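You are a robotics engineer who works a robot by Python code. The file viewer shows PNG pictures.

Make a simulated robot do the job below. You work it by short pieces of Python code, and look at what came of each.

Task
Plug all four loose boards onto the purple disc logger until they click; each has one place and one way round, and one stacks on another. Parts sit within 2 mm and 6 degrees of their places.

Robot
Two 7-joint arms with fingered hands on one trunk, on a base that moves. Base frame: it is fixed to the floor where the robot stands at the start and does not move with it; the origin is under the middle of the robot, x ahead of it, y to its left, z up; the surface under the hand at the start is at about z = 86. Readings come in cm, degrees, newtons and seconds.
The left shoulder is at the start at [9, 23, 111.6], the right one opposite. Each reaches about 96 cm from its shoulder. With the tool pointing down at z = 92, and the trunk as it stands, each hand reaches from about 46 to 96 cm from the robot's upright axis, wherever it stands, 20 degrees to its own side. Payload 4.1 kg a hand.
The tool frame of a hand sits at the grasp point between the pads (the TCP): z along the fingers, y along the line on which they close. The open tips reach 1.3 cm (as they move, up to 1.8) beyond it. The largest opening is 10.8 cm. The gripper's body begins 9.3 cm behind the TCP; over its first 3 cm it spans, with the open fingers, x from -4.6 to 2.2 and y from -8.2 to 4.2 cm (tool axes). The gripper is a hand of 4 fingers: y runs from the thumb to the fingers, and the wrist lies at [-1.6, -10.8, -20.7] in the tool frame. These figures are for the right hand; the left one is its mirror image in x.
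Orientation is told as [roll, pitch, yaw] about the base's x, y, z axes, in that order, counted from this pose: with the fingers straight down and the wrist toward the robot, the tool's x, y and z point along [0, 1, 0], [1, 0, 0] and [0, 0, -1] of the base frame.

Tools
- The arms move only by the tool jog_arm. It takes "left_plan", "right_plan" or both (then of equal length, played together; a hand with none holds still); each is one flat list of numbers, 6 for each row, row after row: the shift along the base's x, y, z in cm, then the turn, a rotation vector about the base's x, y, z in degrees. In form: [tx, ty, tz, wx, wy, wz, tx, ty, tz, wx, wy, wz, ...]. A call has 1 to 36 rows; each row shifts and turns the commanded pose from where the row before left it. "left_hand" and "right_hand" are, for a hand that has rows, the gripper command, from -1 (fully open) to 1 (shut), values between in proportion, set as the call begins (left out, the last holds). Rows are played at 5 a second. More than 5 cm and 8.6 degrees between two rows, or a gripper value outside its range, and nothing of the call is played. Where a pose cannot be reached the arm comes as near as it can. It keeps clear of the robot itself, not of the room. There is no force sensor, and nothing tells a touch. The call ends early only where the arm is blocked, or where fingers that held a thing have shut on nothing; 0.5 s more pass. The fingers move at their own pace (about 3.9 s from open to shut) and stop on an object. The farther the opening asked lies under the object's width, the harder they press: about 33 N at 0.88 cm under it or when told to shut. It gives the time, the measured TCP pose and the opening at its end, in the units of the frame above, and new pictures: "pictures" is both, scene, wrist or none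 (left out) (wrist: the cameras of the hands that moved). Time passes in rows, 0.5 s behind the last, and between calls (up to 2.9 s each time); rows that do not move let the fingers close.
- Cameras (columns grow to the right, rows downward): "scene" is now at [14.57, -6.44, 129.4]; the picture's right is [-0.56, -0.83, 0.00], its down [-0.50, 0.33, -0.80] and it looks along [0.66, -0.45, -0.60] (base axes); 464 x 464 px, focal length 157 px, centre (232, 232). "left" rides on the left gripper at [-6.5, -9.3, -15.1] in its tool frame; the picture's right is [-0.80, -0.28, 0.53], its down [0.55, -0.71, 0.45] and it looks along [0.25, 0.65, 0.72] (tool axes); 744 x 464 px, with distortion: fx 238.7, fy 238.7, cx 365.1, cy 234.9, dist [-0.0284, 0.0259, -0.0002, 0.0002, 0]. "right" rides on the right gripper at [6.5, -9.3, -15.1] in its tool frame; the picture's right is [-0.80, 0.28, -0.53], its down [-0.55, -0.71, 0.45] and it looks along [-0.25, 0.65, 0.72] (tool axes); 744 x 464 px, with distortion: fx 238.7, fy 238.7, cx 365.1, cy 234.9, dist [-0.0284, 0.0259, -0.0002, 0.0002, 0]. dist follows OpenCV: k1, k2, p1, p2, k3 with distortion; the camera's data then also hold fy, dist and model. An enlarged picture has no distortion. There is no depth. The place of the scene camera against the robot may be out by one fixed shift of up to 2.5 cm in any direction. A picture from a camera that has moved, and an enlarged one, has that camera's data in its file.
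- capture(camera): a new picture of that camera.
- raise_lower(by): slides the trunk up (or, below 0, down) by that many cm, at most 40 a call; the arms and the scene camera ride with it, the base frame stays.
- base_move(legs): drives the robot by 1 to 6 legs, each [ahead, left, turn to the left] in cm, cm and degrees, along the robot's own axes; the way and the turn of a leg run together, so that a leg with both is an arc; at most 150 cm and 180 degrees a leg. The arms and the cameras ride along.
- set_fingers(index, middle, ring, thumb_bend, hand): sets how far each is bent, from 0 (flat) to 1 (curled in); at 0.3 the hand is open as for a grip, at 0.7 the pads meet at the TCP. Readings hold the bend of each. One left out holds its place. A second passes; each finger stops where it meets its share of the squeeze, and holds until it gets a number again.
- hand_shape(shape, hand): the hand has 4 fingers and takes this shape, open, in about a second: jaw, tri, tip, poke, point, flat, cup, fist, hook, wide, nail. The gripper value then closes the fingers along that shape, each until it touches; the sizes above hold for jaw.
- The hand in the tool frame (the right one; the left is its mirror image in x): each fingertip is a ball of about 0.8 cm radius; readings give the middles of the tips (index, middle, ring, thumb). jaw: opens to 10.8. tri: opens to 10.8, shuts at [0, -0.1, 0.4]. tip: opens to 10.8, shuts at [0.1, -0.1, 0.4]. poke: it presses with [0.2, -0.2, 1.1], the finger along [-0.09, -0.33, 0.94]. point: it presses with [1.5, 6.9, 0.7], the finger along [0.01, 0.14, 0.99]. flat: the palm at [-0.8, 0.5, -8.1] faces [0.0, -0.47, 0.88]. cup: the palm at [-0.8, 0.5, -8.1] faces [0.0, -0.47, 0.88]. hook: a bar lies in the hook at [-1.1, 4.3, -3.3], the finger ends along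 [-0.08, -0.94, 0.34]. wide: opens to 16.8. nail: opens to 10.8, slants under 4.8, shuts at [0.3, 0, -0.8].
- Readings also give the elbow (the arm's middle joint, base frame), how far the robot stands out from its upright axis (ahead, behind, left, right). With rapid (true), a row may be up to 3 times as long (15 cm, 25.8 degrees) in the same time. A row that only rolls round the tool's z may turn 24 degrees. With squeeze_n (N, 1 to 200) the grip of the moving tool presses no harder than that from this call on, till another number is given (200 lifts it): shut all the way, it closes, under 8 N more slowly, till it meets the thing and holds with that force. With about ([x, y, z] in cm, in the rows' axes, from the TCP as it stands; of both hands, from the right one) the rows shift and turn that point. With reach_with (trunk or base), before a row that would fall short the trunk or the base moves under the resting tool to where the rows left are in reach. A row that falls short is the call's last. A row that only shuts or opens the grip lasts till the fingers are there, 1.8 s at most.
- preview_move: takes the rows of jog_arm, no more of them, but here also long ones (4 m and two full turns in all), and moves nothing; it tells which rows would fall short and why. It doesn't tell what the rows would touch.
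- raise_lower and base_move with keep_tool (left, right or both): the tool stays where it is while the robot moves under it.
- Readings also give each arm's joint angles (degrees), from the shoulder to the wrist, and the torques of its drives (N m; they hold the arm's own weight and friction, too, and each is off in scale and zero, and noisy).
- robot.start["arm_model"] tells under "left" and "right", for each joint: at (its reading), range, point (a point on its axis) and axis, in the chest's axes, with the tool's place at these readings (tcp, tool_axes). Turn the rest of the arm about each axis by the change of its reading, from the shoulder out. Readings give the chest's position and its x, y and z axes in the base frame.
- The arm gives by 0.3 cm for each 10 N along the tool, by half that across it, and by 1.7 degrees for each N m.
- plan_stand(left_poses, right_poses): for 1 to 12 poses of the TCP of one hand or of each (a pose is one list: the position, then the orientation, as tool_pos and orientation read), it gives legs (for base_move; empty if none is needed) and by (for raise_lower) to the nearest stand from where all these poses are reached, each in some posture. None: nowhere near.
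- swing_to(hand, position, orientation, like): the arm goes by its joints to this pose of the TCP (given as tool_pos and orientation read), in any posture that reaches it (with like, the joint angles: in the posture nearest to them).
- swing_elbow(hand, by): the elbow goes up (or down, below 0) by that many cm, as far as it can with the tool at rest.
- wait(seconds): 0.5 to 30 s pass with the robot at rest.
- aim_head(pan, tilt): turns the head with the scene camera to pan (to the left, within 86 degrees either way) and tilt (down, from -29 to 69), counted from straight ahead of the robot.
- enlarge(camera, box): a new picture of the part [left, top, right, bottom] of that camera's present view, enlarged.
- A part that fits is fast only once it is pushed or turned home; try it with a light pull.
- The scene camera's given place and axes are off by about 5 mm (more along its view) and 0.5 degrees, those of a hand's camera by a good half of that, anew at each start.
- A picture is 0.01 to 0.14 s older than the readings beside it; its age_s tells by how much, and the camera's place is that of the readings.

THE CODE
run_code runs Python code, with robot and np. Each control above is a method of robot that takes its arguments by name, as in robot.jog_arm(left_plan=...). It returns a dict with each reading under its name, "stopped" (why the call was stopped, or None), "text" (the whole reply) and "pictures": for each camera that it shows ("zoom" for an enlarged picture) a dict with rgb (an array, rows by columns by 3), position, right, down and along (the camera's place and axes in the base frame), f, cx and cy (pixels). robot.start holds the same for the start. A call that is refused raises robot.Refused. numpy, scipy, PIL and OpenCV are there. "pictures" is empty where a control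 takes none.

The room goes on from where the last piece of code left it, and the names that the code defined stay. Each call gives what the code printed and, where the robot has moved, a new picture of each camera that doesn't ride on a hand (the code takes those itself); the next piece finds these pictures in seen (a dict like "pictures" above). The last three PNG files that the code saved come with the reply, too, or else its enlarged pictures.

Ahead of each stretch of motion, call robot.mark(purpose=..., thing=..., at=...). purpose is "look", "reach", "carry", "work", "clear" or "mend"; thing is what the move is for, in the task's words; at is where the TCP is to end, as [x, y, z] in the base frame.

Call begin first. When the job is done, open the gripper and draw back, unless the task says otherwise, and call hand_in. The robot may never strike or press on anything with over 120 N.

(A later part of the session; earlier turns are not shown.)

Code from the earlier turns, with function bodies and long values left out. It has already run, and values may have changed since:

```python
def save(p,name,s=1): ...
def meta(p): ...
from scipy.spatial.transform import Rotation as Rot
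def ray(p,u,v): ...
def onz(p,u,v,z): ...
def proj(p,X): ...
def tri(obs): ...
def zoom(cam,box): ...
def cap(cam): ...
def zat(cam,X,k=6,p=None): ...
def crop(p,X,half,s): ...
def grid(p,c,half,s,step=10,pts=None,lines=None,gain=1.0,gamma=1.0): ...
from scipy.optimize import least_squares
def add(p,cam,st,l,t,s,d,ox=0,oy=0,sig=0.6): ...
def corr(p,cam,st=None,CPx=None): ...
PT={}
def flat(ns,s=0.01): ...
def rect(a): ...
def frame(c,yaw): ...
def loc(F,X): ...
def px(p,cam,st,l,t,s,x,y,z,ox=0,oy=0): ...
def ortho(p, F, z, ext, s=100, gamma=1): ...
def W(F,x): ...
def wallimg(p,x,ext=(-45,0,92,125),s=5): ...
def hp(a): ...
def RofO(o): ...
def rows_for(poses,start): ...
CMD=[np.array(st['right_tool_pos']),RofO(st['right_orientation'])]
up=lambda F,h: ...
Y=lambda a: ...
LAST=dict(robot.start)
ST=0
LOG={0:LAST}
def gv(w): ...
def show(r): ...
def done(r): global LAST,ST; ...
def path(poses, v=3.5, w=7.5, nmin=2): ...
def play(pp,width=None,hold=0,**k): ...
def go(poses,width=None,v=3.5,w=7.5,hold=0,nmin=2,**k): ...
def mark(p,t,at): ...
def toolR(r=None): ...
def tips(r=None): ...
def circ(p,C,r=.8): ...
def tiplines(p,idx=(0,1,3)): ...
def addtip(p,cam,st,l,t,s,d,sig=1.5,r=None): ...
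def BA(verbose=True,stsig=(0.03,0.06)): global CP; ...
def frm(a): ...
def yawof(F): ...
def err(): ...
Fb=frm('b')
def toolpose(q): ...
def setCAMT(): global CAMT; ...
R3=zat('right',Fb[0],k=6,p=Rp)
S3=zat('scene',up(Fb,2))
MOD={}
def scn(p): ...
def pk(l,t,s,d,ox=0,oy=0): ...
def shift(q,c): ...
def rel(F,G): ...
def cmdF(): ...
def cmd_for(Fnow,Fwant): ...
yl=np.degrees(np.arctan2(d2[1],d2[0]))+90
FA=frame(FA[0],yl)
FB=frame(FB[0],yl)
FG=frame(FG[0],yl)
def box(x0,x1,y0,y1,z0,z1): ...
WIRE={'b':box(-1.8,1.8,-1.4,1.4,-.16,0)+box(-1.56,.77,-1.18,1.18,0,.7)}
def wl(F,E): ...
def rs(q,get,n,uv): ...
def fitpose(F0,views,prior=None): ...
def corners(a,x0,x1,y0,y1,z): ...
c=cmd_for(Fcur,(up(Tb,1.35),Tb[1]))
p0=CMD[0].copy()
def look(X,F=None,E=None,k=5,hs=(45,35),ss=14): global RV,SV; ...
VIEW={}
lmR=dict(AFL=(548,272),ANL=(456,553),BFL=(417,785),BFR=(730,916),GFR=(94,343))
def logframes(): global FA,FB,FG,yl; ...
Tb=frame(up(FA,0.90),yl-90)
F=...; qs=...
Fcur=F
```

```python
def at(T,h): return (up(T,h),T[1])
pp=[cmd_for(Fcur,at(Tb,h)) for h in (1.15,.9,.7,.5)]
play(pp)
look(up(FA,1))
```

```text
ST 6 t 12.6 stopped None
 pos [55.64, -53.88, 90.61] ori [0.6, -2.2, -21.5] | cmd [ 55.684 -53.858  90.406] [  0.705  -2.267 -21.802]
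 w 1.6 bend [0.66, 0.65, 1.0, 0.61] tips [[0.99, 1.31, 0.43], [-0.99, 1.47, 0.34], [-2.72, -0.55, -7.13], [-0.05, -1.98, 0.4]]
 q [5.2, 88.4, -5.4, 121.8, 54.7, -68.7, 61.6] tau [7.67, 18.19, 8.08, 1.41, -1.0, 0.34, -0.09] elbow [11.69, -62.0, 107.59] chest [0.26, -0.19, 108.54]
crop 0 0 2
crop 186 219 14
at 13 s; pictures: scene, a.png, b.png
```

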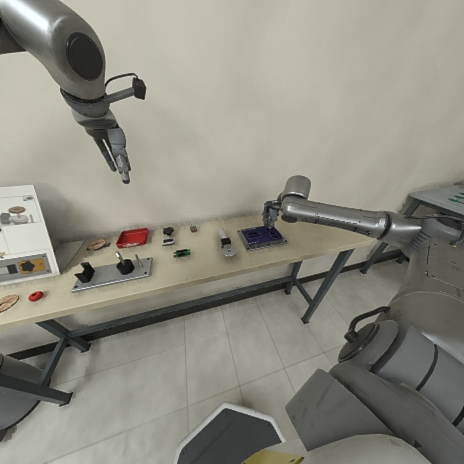

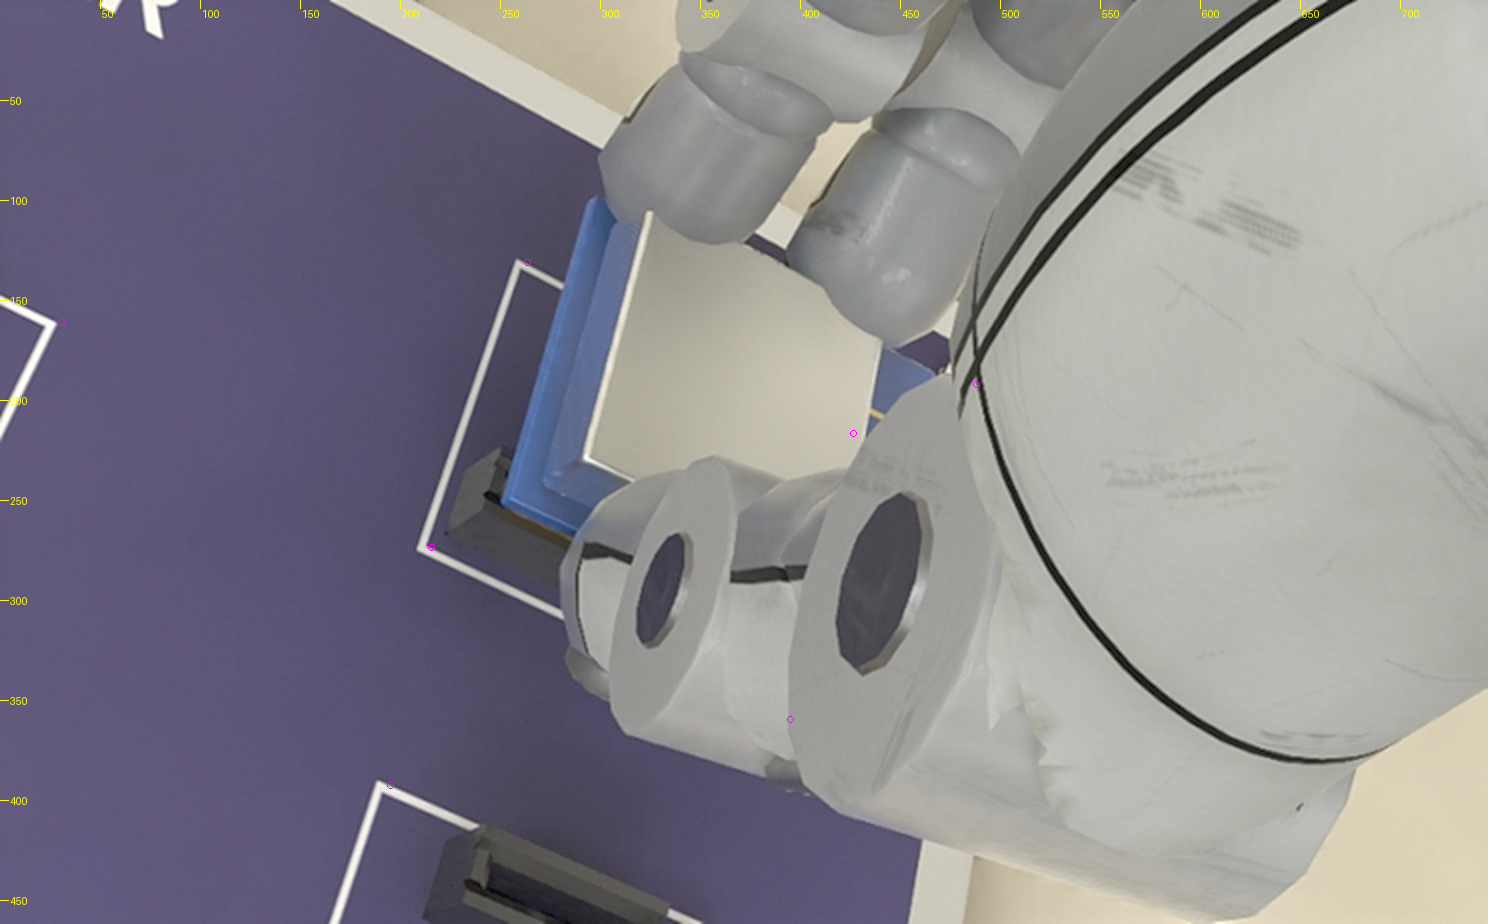

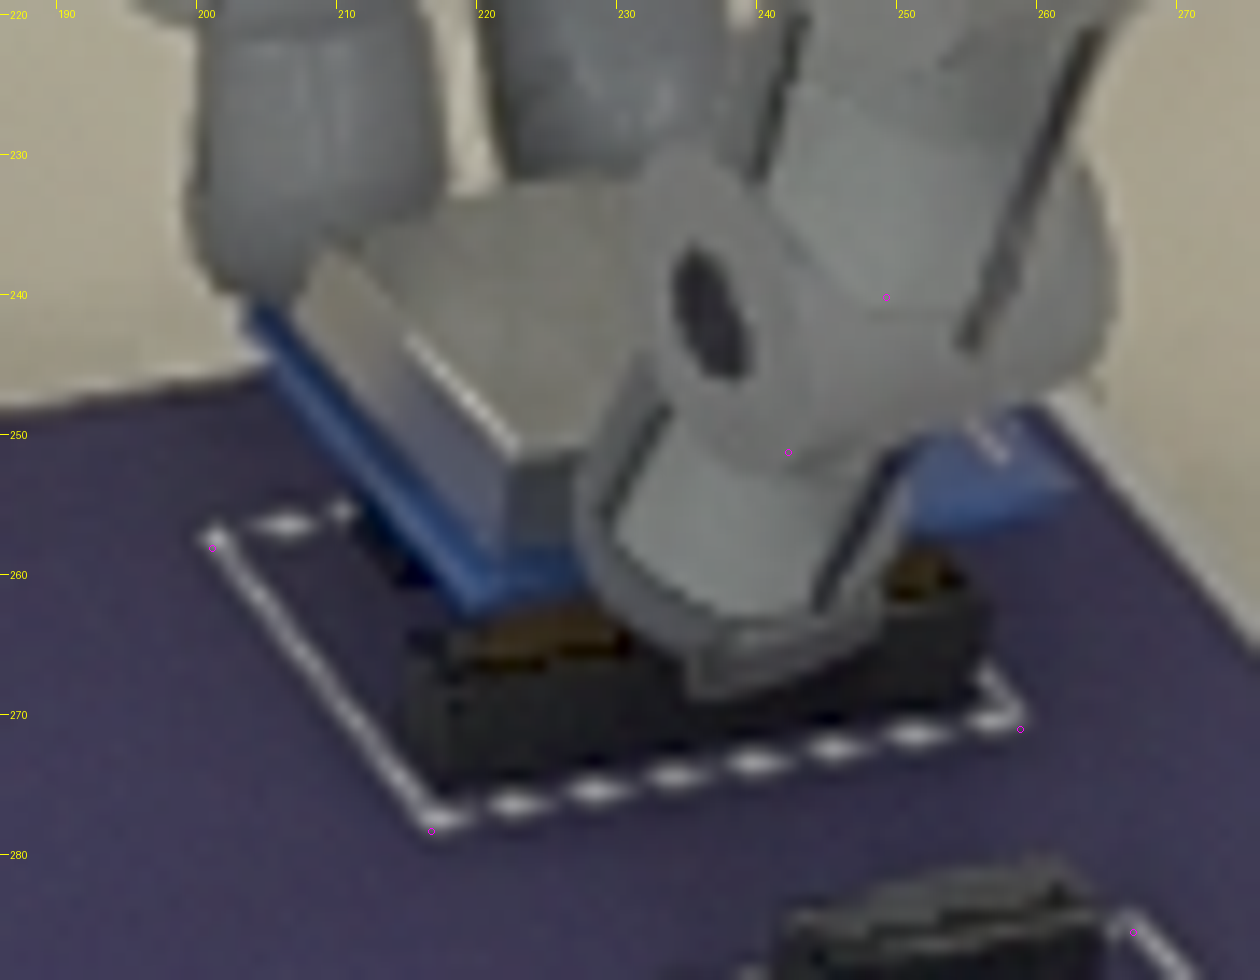

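```python
lmR=dict(AFL=(519,263),ANL=(422,549),BFL=(379,785),GFR=(51,325))
add(RV,'right',6,0,0,2,lmR,sig=.7)
F,qs=fitpose(at(Tb,.5),[(corr(RV,'right'),pk(0,0,2,{'bNL':(598,195),'bNR':(503,500),'bcNR':(585,458),'bcNL-bcFL':(747,244),'bcNL-bcFL#2':(788,266),'bcNL-bcNR':(649,220),'bcFL-bcFR':(880,350),'bcFL-bcFR#2':(867,425),'bNL-bFL':(925,370)}),pk(0,0,2,lmR),.8,(.08,.12)),
 (corr(SV,'scene',0),pk(186,219,14,{'bNR':(472,598),'bFR':(1080,488),'bNL':(244,310),'bcNR':(513,460)}),pk(186,219,14,dict(AFL=(211,534),ANL=(432,823),ANR=(1022,714),BFR=(1128,913))),.5,(.08,.03))])
print(rel(frame(Tb[0],yl),F));Fcur=F
```

```text
{'bNL': [-0.5, -0.0], 'bNR': [0.9, -0.7], 'bcNR': [-0.9, 0.0], 'bcNL-bcFL': [-1.0], 'bcNL-bcFL#2': [-0.9], 'bcNL-bcNR': [0.7], 'bcFL-bcFR': [0.6], 'bcFL-bcFR#2': [-0.3], 'bNL-bFL': [0.8]} {'AFL': [-0.2, -0.2], 'ANL': [-0.0, -0.4], 'BFL': [0.5, 0.9], 'GFR': [-0.0, -0.7]}
{'bNR': [0.2, -0.4], 'bFR': [-0.5, 0.0], 'bNL': [-0.2, -0.0], 'bcNR': [0.2, -0.3]} {'AFL': [0.1, 0.2], 'ANL': [-0.0, -0.2], 'ANR': [-0.1, 0.2], 'BFR': [0.4, 0.5]}
sd [0.027 0.033 0.05  0.472 0.457 0.273] cams [ 0.001 -0.056  0.031 -0.035 -0.022 -0.026 -0.01  -0.008  0.006  0.
  0.001 -0.002]
(array([-0.013,  0.005,  0.649]), array([  0.098,   0.704, -88.947]))
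at 13 s; pictures: none, as the robot has not moved
```

```python
AM=robot.start['arm_model']['right']
def fk(r):
    q=np.array(r['right_joint angles'])-np.array(AM['at']); Rm=np.eye(3);t=np.zeros(3);P=[];A=[]
    for i in range(7):
        p=np.array(AM['point'][i]);a=np.array(AM['axis'][i]);P.append(Rm@p+t);A.append(Rm@a)
        Ri=Rot.from_rotvec(a*np.radians(q[i])).as_matrix(); t=t+Rm@(p-Ri@p);Rm=Rm@Ri
    C=np.array(r['chest axes']).T;o=np.array(r['chest position'])
    return np.array(P)@C.T+o,np.array(A)@C.T,C@(Rm@np.array(AM['tcp'])+t)+o
def force(r0,r=None):
    r=r or LAST;P,A,T=fk(r);J=np.cross(A,(T-P)/100)
    d=np.array(r['right_joint torques'])-np.array(r0['right_joint torques']);w=1/np.array([1,1,.8,.6,.25,.25,.2])
    return -np.linalg.lstsq(J*w[:,None],d*w,rcond=None)[0]
print(force(LOG[5]))
mark('work','blue board',CMD[0]-[0,0,.65])
o=Rot.from_euler('z',-.6,degrees=True)*CMD[1]
play([(CMD[0]-[0,0,d],o) for d in (.15,.3,.5,.7)])
print('F',force(LOG[5]),'err',err())
look(up(FA,1))
```

```text
[ 0.587 -0.448  3.199]
ST 7 t 13.9 stopped None
 pos [55.57, -53.77, 90.14] ori [0.4, -2.4, -22.3] | cmd [ 55.684 -53.858  89.706] [  0.705  -2.267 -22.402]
 w 1.64 bend [0.66, 0.65, 1.0, 0.61] tips [[0.99, 1.31, 0.43], [-0.99, 1.47, 0.34], [-2.72, -0.55, -7.13], [-0.05, -1.98, 0.4]]
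 q [5.5, 87.7, -6.4, 121.9, 53.3, -69.1, 62.6] tau [6.49, 16.98, 6.69, 2.0, -0.41, 0.2, -0.07] elbow [11.42, -62.1, 106.76] chest [0.23, -0.17, 108.53]
F [ 1.539 -1.681  5.708] err [-0.114  0.088  0.434]
crop 0 0 2
crop 186 219 14
at 14 s; pictures: scene, a.png, b.png
```

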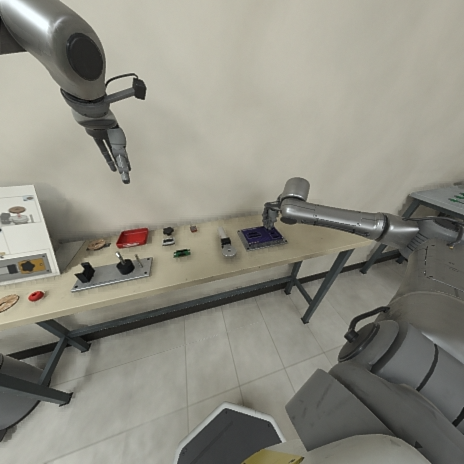

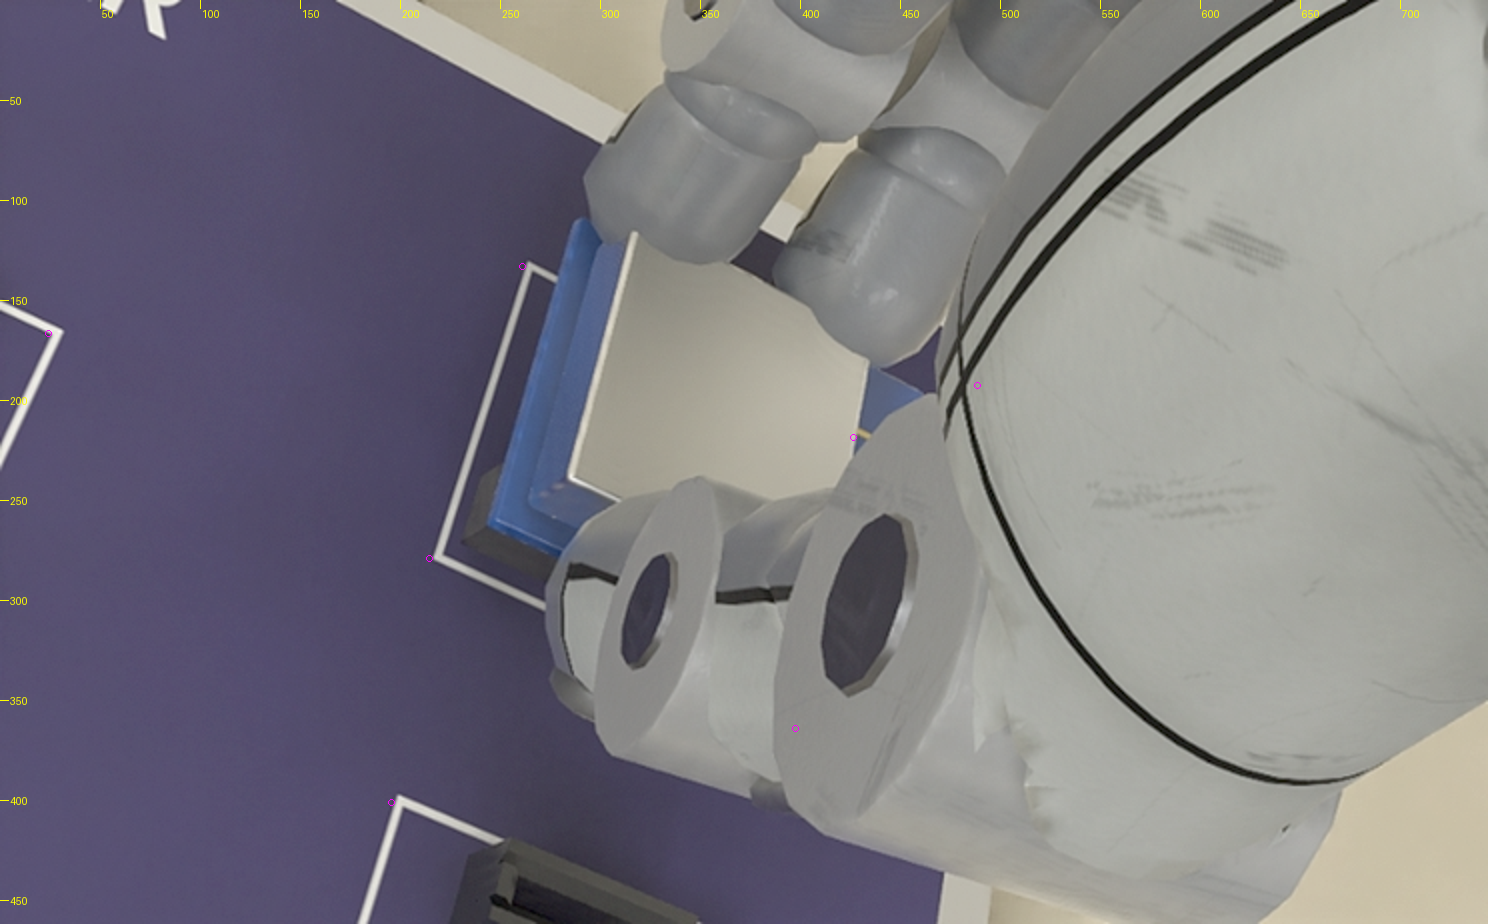

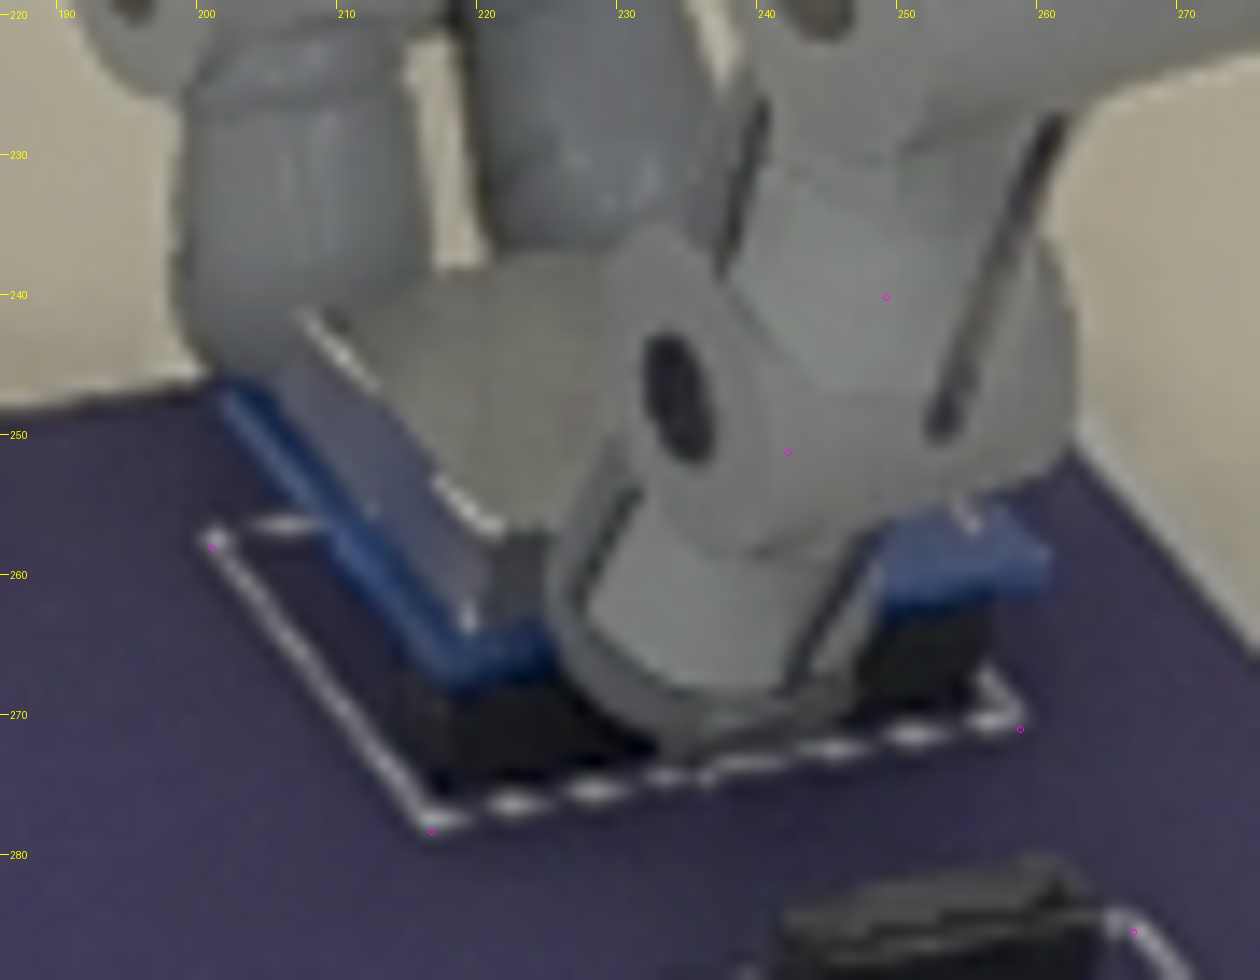

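```python
lmR=dict(AFL=(529,265),ANL=(438,558),BFL=(400,799),GFR=(58,333))
lmS=pk(186,219,14,dict(AFL=(211,534),ANL=(432,823),ANR=(1022,714),BFR=(1128,913)))
F,qs=fitpose(at(Tb,.2),[(corr(RV,'right'),pk(0,0,2,{'bNL':(583,216),'bNR':(489,520),'bcNR':(571,478),'bcNL-bcFL':(730,263),'bcNL-bcFL#2':(773,287),'bcNL-bcNR':(634,241),'bcFL-bcFR':(866,372),'bcFL-bcFR#2':(854,445),'bNL-bFL':(912,390)}),pk(0,0,2,lmR),.8,(.08,.12)),
 (corr(SV,'scene',0),pk(186,219,14,{'bNR':(447,669),'bFR':(1057,566),'bNL':(220,388),'bcNR':(488,533)}),lmS,.5,(.08,.03))])
print(rel(frame(Tb[0],yl),F))
play([(CMD[0]-[0,0,d],CMD[1]) for d in (.2,.4,.6)])
print('F',force(LOG[5]),'err',err())
look(up(FA,1))
```

```text
{'bNL': [-0.5, -0.0], 'bNR': [1.0, -0.4], 'bcNR': [-0.9, -0.1], 'bcNL-bcFL': [-0.9], 'bcNL-bcFL#2': [-0.3], 'bcNL-bcNR': [0.7], 'bcFL-bcFR': [0.4], 'bcFL-bcFR#2': [-0.6], 'bNL-bFL': [0.4]} {'AFL': [0.3, 0.1], 'ANL': [0.0, -0.6], 'BFL': [0.3, 0.8], 'GFR': [-0.2, -0.5]}
{'bNR': [0.2, -0.2], 'bFR': [-0.4, -0.1], 'bNL': [0.3, -0.3], 'bcNR': [0.2, -0.1]} {'AFL': [-0.1, 0.3], 'ANL': [-0.2, -0.2], 'ANR': [-0.3, 0.2], 'BFR': [0.3, 0.5]}
sd [0.026 0.033 0.05  0.46  0.458 0.268] cams [-0.005  0.047 -0.026  0.039  0.005 -0.011 -0.007 -0.003 -0.007  0.002
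  0.001 -0.002]
(array([-0.01 ,  0.029,  0.153]), array([ -0.202,   0.341, -89.772]))
ST 8 t 15.0 stopped None
 pos [55.57, -53.94, 90.07] ori [0.2, -2.6, -22.3] | cmd [ 55.684 -53.858  89.106] [  0.705  -2.267 -22.402]
 w 1.7 bend [0.66, 0.65, 1.0, 0.61] tips [[0.99, 1.31, 0.43], [-0.92, 1.5, 0.32], [-2.72, -0.55, -7.13], [-0.05, -1.98, 0.4]]
 q [5.3, 87.5, -6.4, 121.8, 52.8, -68.8, 62.5] tau [2.09, 14.38, 3.14, 1.08, 0.74, -0.59, -0.21] elbow [11.4, -62.36, 106.55] chest [0.4, -0.04, 108.59]
F [ 1.669 -0.392 14.294] err [-0.114 -0.082  0.964]
crop 0 0 2
crop 186 219 14
at 15 s; pictures: scene, a.png, b.png
```

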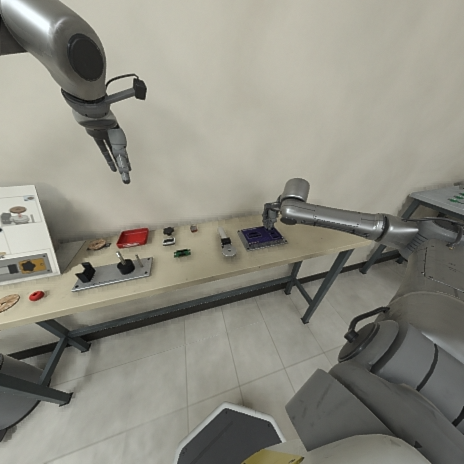

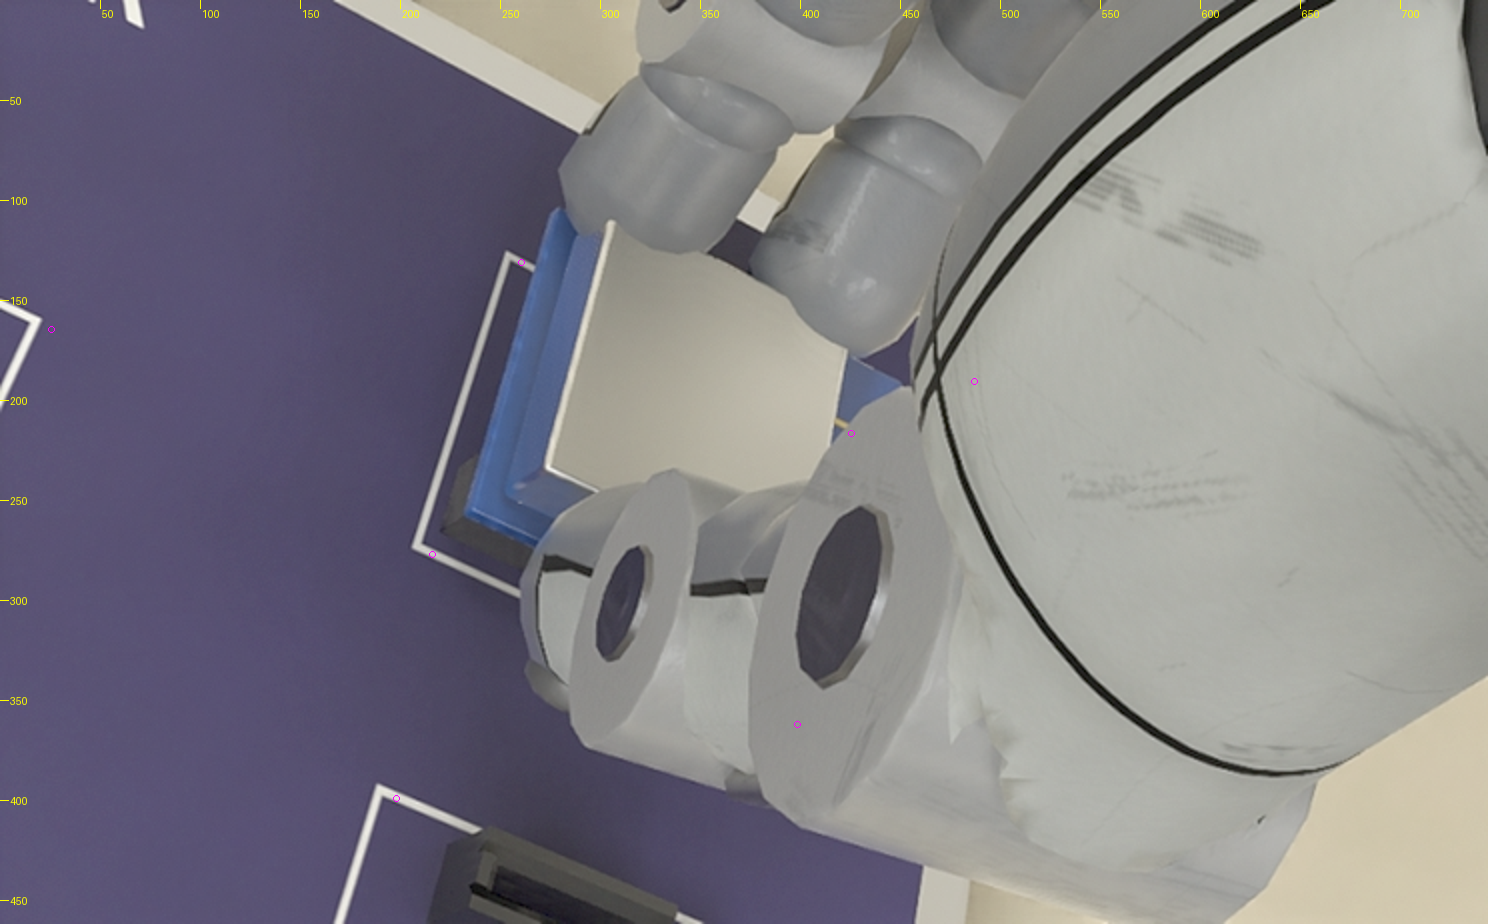

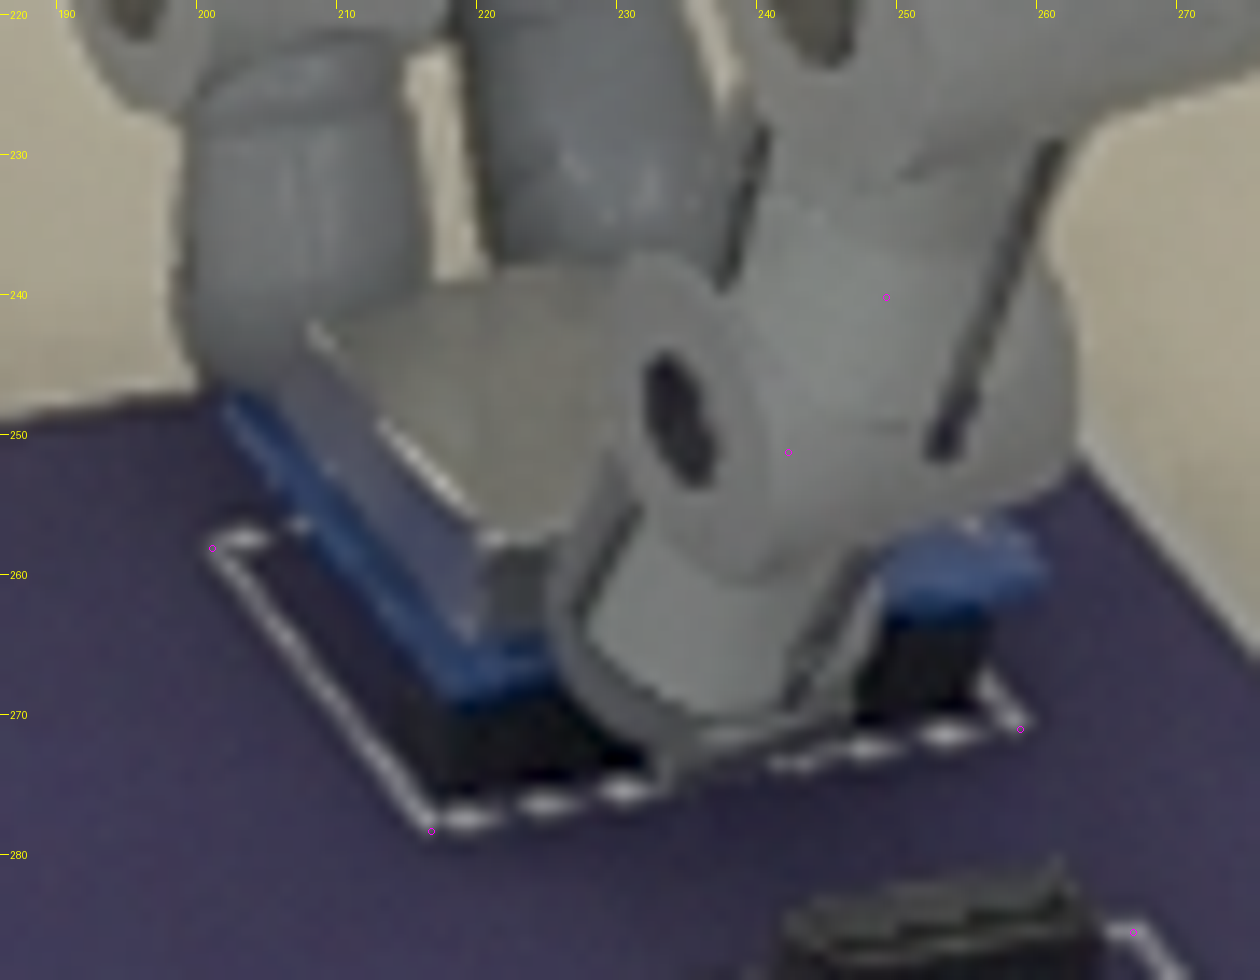

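```python
lmR=dict(AFL=(508,255),ANL=(417,546),BFL=(380,788),GFR=(37,321))
lmS=pk(186,219,14,dict(AFL=(211,541),ANL=(432,826),ANR=(1022,720),BFR=(1130,922)))
F,qs=fitpose(at(Tb,.2),[(corr(RV,'right'),pk(0,0,2,{'bNL':(559,207),'bNR':(465,511),'bcNR':(548,468),'bcNL-bcFL':(707,253),'bcNL-bcFL#2':(750,276),'bcNL-bcNR':(611,231),'bcFL-bcFR':(844,361),'bcFL-bcFR#2':(832,435),'bNL-bFL':(890,379)}),pk(0,0,2,lmR),.8,(.08,.12)),
 (corr(SV,'scene',0),pk(186,219,14,{'bNR':(447,680),'bFR':(1054,576),'bNL':(222,398),'bcNR':(486,545)}),lmS,.5,(.08,.03))])
print(rel(frame(Tb[0],yl),F))
play([(CMD[0]-[0,0,d],CMD[1]) for d in (.25,.5,.8)])
print('F',force(LOG[5]),'err',err())
look(up(FA,1))
```

```text
{'bNL': [-0.2, -0.3], 'bNR': [1.5, -0.5], 'bcNR': [-1.1, 0.1], 'bcNL-bcFL': [-0.8], 'bcNL-bcFL#2': [-0.6], 'bcNL-bcNR': [0.3], 'bcFL-bcFR': [0.4], 'bcFL-bcFR#2': [-0.7], 'bNL-bFL': [0.3]} {'AFL': [0.0, -0.4], 'ANL': [0.3, -0.1], 'BFL': [0.5, 0.7], 'GFR': [-0.2, -0.3]}
{'bNR': [0.2, -0.1], 'bFR': [-0.3, -0.3], 'bNL': [0.2, -0.2], 'bcNR': [0.3, -0.1]} {'AFL': [0.0, 0.2], 'ANL': [-0.1, -0.0], 'ANR': [-0.3, 0.3], 'BFR': [0.1, 0.3]}
sd [0.027 0.034 0.051 0.469 0.46  0.275] cams [-0.055 -0.098  0.015 -0.061  0.027 -0.014 -0.009 -0.016  0.002 -0.001
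  0.    -0.003]
(array([-0.033,  0.041,  0.155]), array([  0.008,  -0.127, -89.764]))
ST 9 t 16.1 stopped None
 pos [55.63, -53.91, 89.99] ori [0.2, -2.9, -22.2] | cmd [ 55.684 -53.858  88.306] [  0.705  -2.267 -22.402]
 w 1.7 bend [0.66, 0.66, 1.0, 0.6] tips [[0.89, 1.31, 0.37], [-0.92, 1.5, 0.32], [-2.72, -0.55, -7.13], [-0.09, -2.11, 0.25]]
 q [5.7, 87.0, -7.1, 121.4, 52.2, -68.7, 62.4] tau [-1.52, 9.91, -2.94, -0.1, 2.05, -1.14, -0.25] elbow [11.7, -62.09, 106.33] chest [0.14, 0.02, 108.55]
F [-2.526  0.799 27.407] err [-0.054 -0.052  1.684]
crop 0 0 2
crop 189 219 14
at 16 s; pictures: scene, a.png, b.png
```

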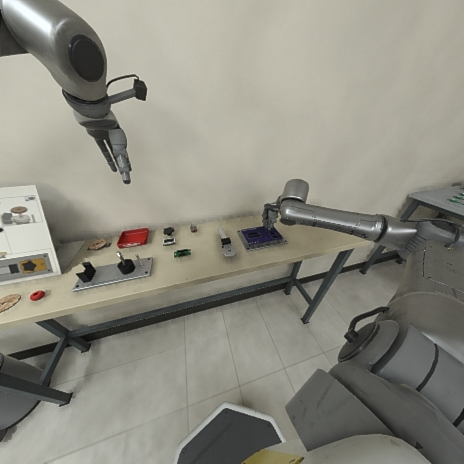

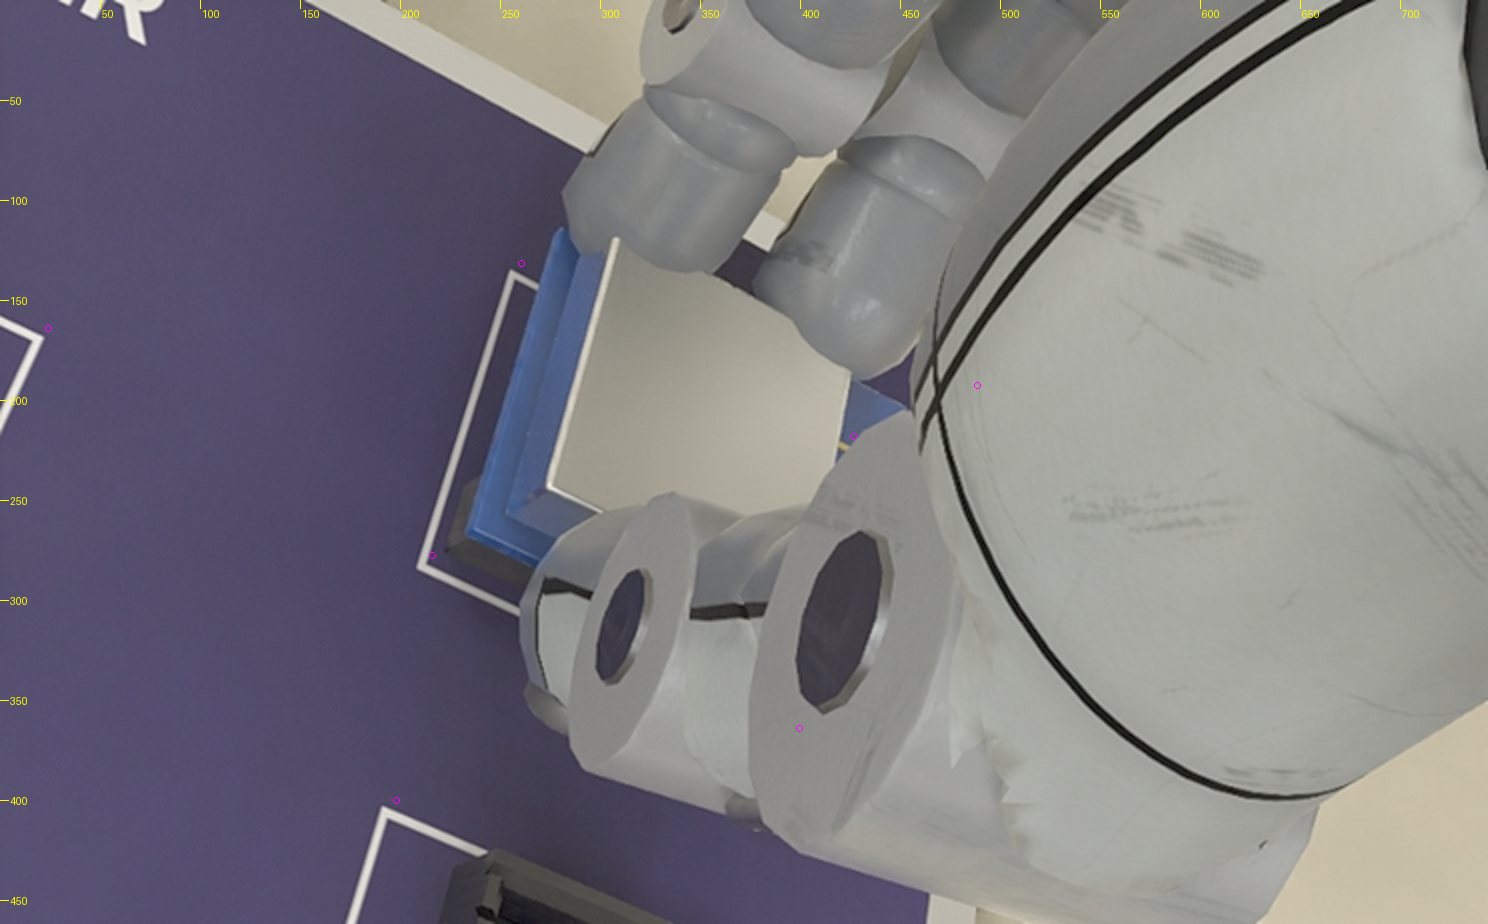

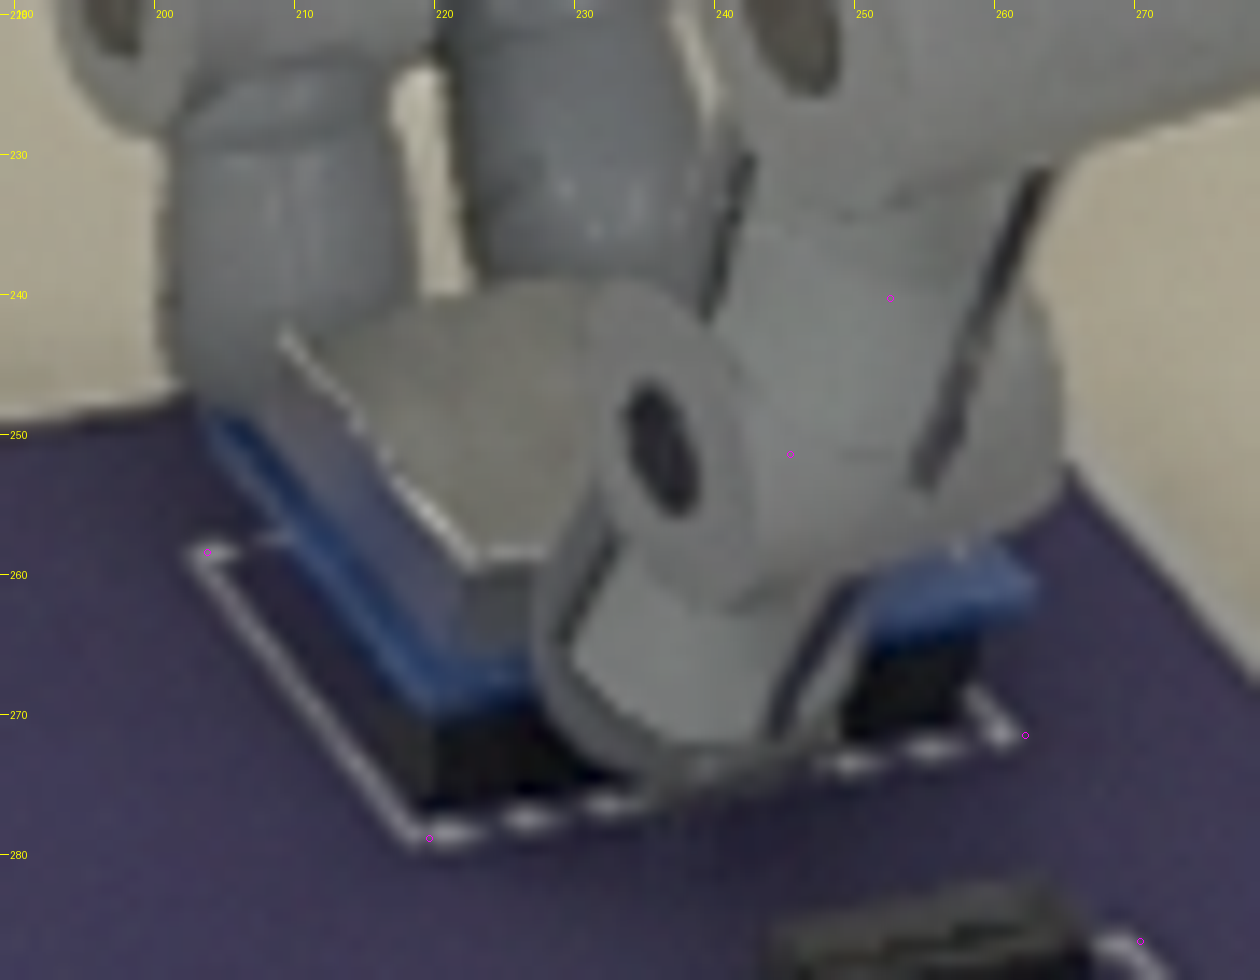

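```python
lmR=dict(AFL=(512,273),ANL=(421,567),BFL=(385,810),GFR=(39,339))
lmS=pk(189,219,14,dict(AFL=(194,553),ANL=(416,838),ANR=(1008,733),BFR=(1120,940)))
F,qs=fitpose(at(Tb,.2),[(corr(RV,'right'),pk(0,0,2,{'bNL':(561,226),'bNR':(467,532),'bcNR':(549,487),'bcNL-bcFL':(712,273),'bcNL-bcFL#2':(753,294),'bcNL-bcNR':(614,248),'bcFL-bcFR':(848,381),'bcFL-bcFR#2':(836,457),'bNL-bFL':(895,400)}),pk(0,0,2,lmR),.8,(.08,.12)),
 (corr(SV,'scene',0),pk(189,219,14,{'bNR':(430,698),'bFR':(1042,592),'bNL':(203,415),'bcNR':(470,563)}),lmS,.5,(.08,.03))])
print(rel(frame(Tb[0],yl),F))
p0=CMD[0].copy()
play([(np.r_[p0[:2],z],CMD[1]) for z in (89.2,89.9,90.2,90.45)])
print('F',force(LOG[5]),'err',err())
look(up(FA,1))
```

```text
{'bNL': [-0.2, -0.2], 'bNR': [1.2, -0.9], 'bcNR': [-0.7, 0.3], 'bcNL-bcFL': [-0.8], 'bcNL-bcFL#2': [-1.0], 'bcNL-bcNR': [0.2], 'bcFL-bcFR': [0.5], 'bcFL-bcFR#2': [-0.7], 'bNL-bFL': [0.4]} {'AFL': [0.2, -0.1], 'ANL': [0.5, -0.6], 'BFL': [0.3, 0.7], 'GFR': [-0.5, -0.4]}
{'bNR': [0.1, -0.1], 'bFR': [-0.2, -0.3], 'bNL': [0.2, -0.3], 'bcNR': [0.1, -0.2]} {'AFL': [-0.0, 0.3], 'ANL': [-0.1, 0.2], 'ANR': [-0.0, 0.3], 'BFR': [0.1, 0.1]}
sd [0.027 0.033 0.05  0.45  0.455 0.267] cams [ 0.051 -0.046  0.049 -0.043 -0.052  0.009 -0.005 -0.013  0.01  -0.002
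 -0.    -0.002]
(array([-0.042,  0.054,  0.132]), array([ -0.013,  -0.399, -89.871]))
ST 10 t 17.4 stopped None
 pos [55.61, -53.95, 90.37] ori [0.6, -2.1, -22.4] | cmd [ 55.684 -53.858  90.45 ] [  0.705  -2.267 -22.402]
 w 1.58 bend [0.66, 0.65, 1.0, 0.61] tips [[0.89, 1.24, 0.48], [-0.94, 1.51, 0.44], [-2.72, -0.55, -7.13], [-0.06, -1.94, 0.26]]
 q [5.5, 88.0, -5.9, 121.9, 54.0, -69.3, 62.5] tau [12.54, 21.95, 13.02, 0.94, -2.47, 1.02, -0.02] elbow [11.62, -62.04, 106.95] chest [0.33, -0.24, 108.4]
F [ 0.065  0.358 -6.981] err [-0.074 -0.092 -0.08 ]
crop 0 0 2
crop 186 221 14
at 17 s; pictures: scene, a.png, b.png
```

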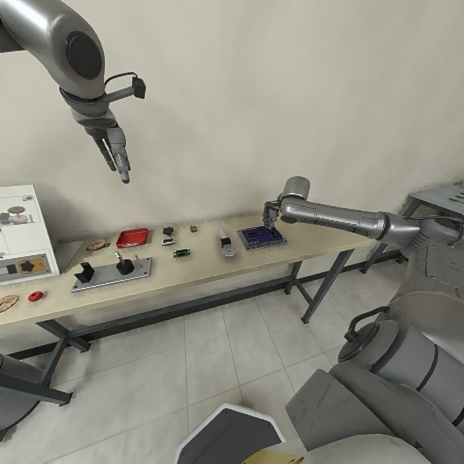

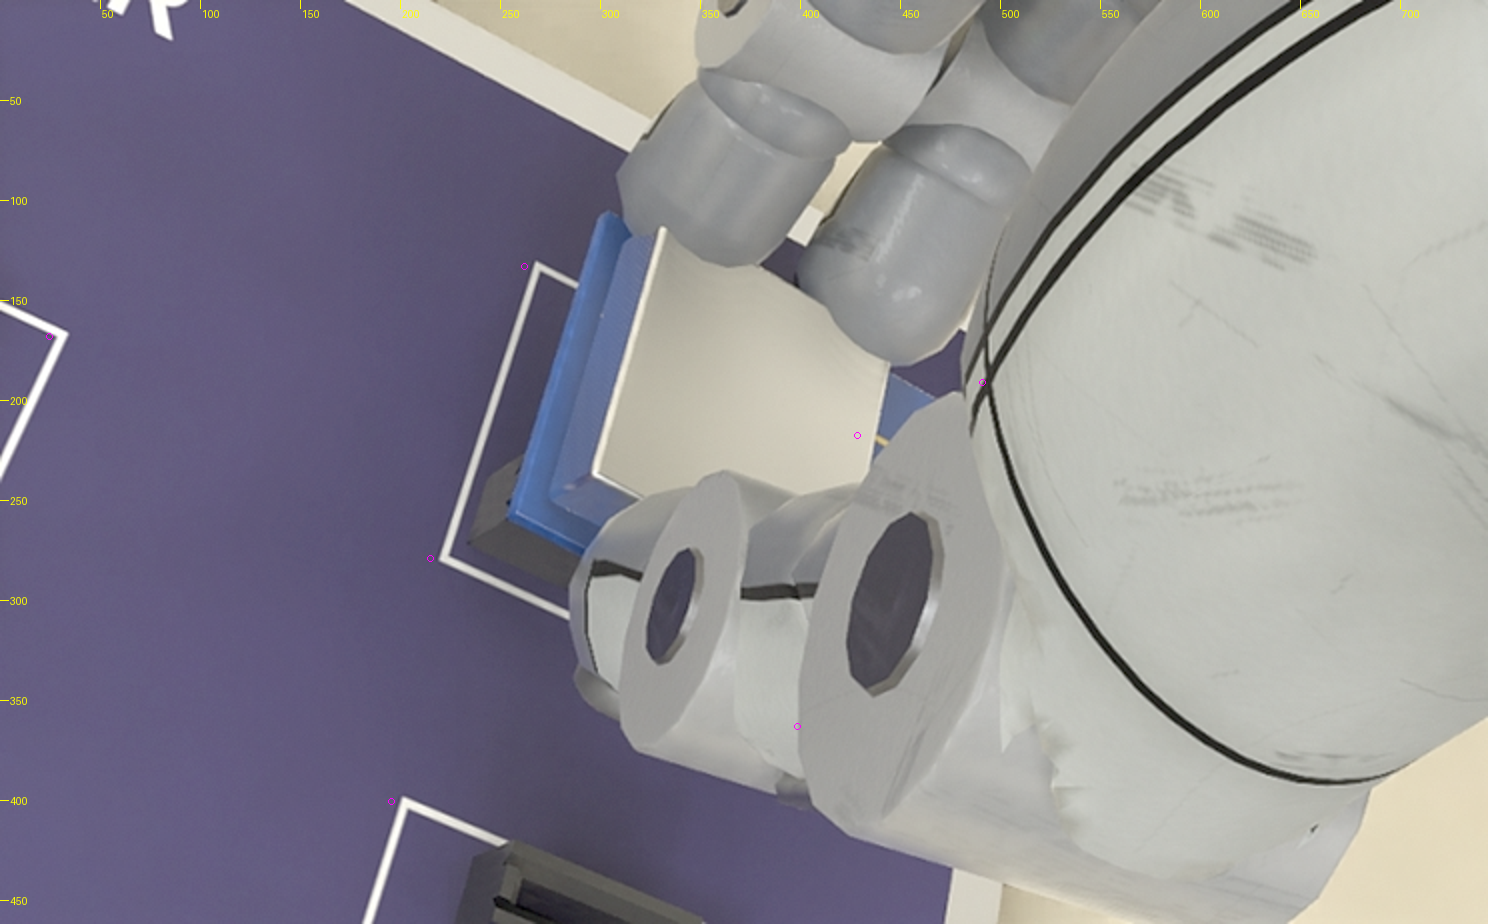

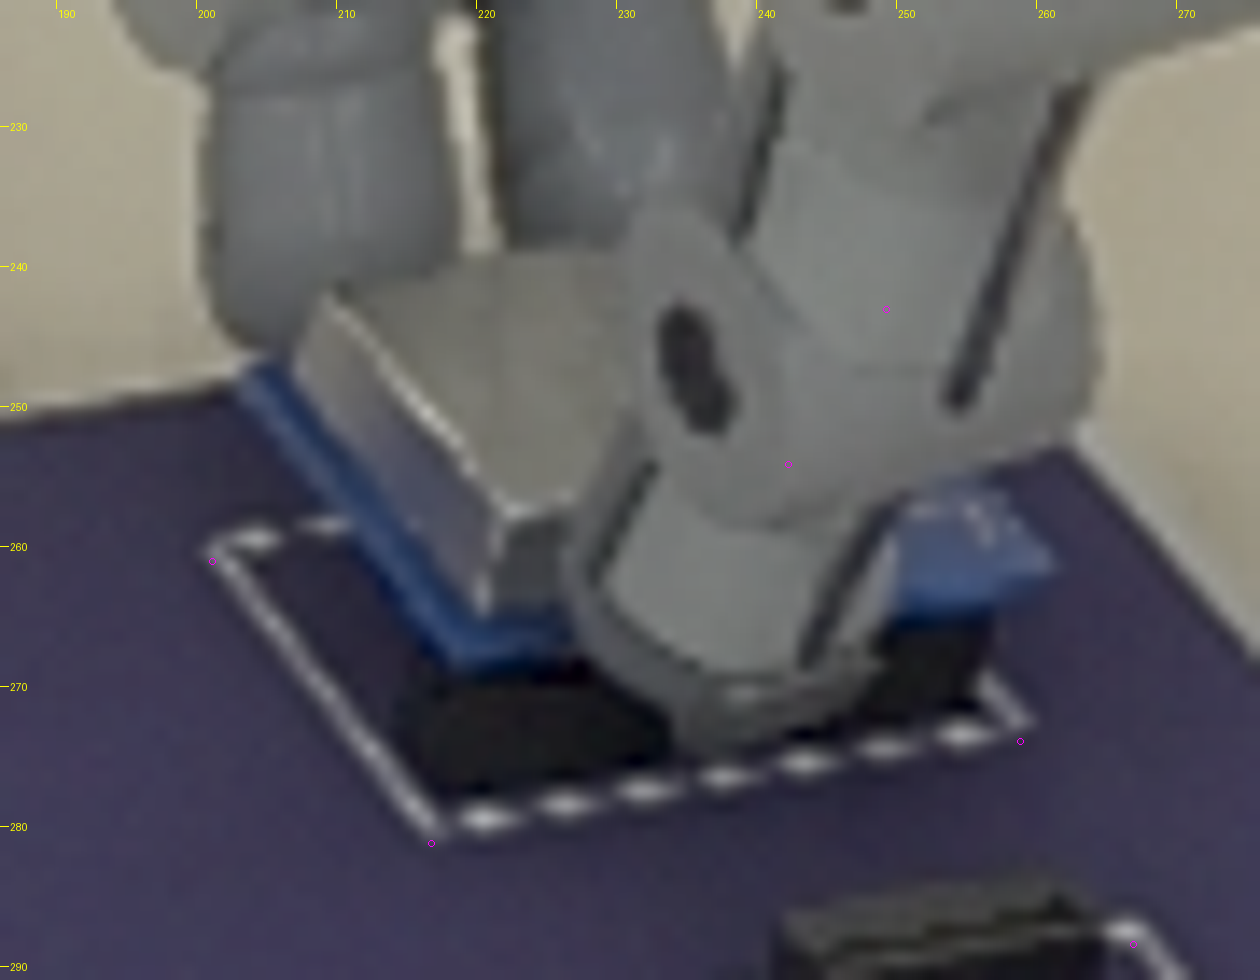

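```python
lmR=dict(AFL=(537,265),ANL=(444,558),BFL=(404,801),GFR=(63,335))
lmS=pk(186,221,14,dict(AFL=(211,547),ANL=(433,830),ANR=(1024,724),BFR=(1132,928)))
F,qs=fitpose(at(Tb,.2),[(corr(RV,'right'),pk(0,0,2,{'bNL':(609,211),'bNR':(508,511),'bcNR':(594,472),'bcNL-bcFL':(760,266),'bcNL-bcFL#2':(798,288),'bcNL-bcNR':(661,238),'bcFL-bcFR':(887,375),'bcFL-bcFR#2':(873,452),'bNL-bFL':(925,396)}),pk(0,0,2,lmR),.8,(.08,.12)),
 (corr(SV,'scene',0),pk(186,221,14,{'bNR':(455,655),'bFR':(1062,563),'bNL':(237,372),'bcNR':(503,518)}),lmS,.5,(.08,.03))])
print(rel(frame(Tb[0],yl),F))
for k in (2,3,4,5,6,7,8,9,10): print(k,LOG[k]['right_joint torques'])
ims=[grid(VIEW[k][0],proj(corr(VIEW[k][0],'right'),PT['ANL'])+[30,-15],(45,45),5,20,gamma=.5) for k in (6,7,8,9,10)]
save(np.vstack([np.hstack(ims[:3]),np.hstack(ims[3:]+[grid(VIEW[5][0],(255,260),(45,45),5,20,gamma=.5)])]),'a.png')
Z=zat('right',W(FB,[1.5,0,.7]));save(grid(Z,W(FB,[1.5,0,.5]),(110,70),6,20,gamma=.45),'b.png')
```

```text
{'bNL': [-0.5, 0.1], 'bNR': [1.5, -0.2], 'bcNR': [-1.3, -0.3], 'bcNL-bcFL': [-0.8], 'bcNL-bcFL#2': [-0.8], 'bcNL-bcNR': [0.5], 'bcFL-bcFR': [0.5], 'bcFL-bcFR#2': [-0.8], 'bNL-bFL': [1.2]} {'AFL': [0.1, -0.0], 'ANL': [-0.1, -0.1], 'BFL': [0.5, 0.3], 'GFR': [-0.3, -0.2]}
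{'bNR': [0.1, -0.6], 'bFR': [0.1, 0.6], 'bNL': [0.3, -0.3], 'bcNR': [-0.1, -0.5]} {'AFL': [-0.1, 0.1], 'ANL': [-0.2, 0.1], 'ANR': [-0.3, 0.3], 'BFR': [0.1, 0.3]}
sd [0.028 0.035 0.053 0.499 0.473 0.286] cams [ 0.014  0.054 -0.088  0.034  0.025  0.057 -0.005 -0.011  0.014 -0.
 -0.002 -0.004]
(array([-0.003, -0.042,  0.236]), array([ -0.865,   2.284, -91.179]))
2 [8.53, 23.57, 8.14, 2.79, -0.09, 0.33, -0.04]
3 [7.67, 23.82, 9.13, 3.31, -0.22, 0.3, -0.13]
4 [8.03, 23.62, 8.55, 3.38, -0.09, 0.24, -0.09]
5 [9.51, 19.2, 9.71, 1.11, -1.52, 0.55, 0.0]
6 [7.67, 18.19, 8.08, 1.41, -1.0, 0.34, -0.09]
7 [6.49, 16.98, 6.69, 2.0, -0.41, 0.2, -0.07]
8 [2.09, 14.38, 3.14, 1.08, 0.74, -0.59, -0.21]
9 [-1.52, 9.91, -2.94, -0.1, 2.05, -1.14, -0.25]
10 [12.54, 21.95, 13.02, 0.94, -2.47, 1.02, -0.02]
crop 200 213 5
crop 199 219 5
crop 201 217 5
crop 201 217 5
crop 200 219 5
crop 210 215 5
crop 256 163 6
at 17 s; pictures: a.png, b.png
```

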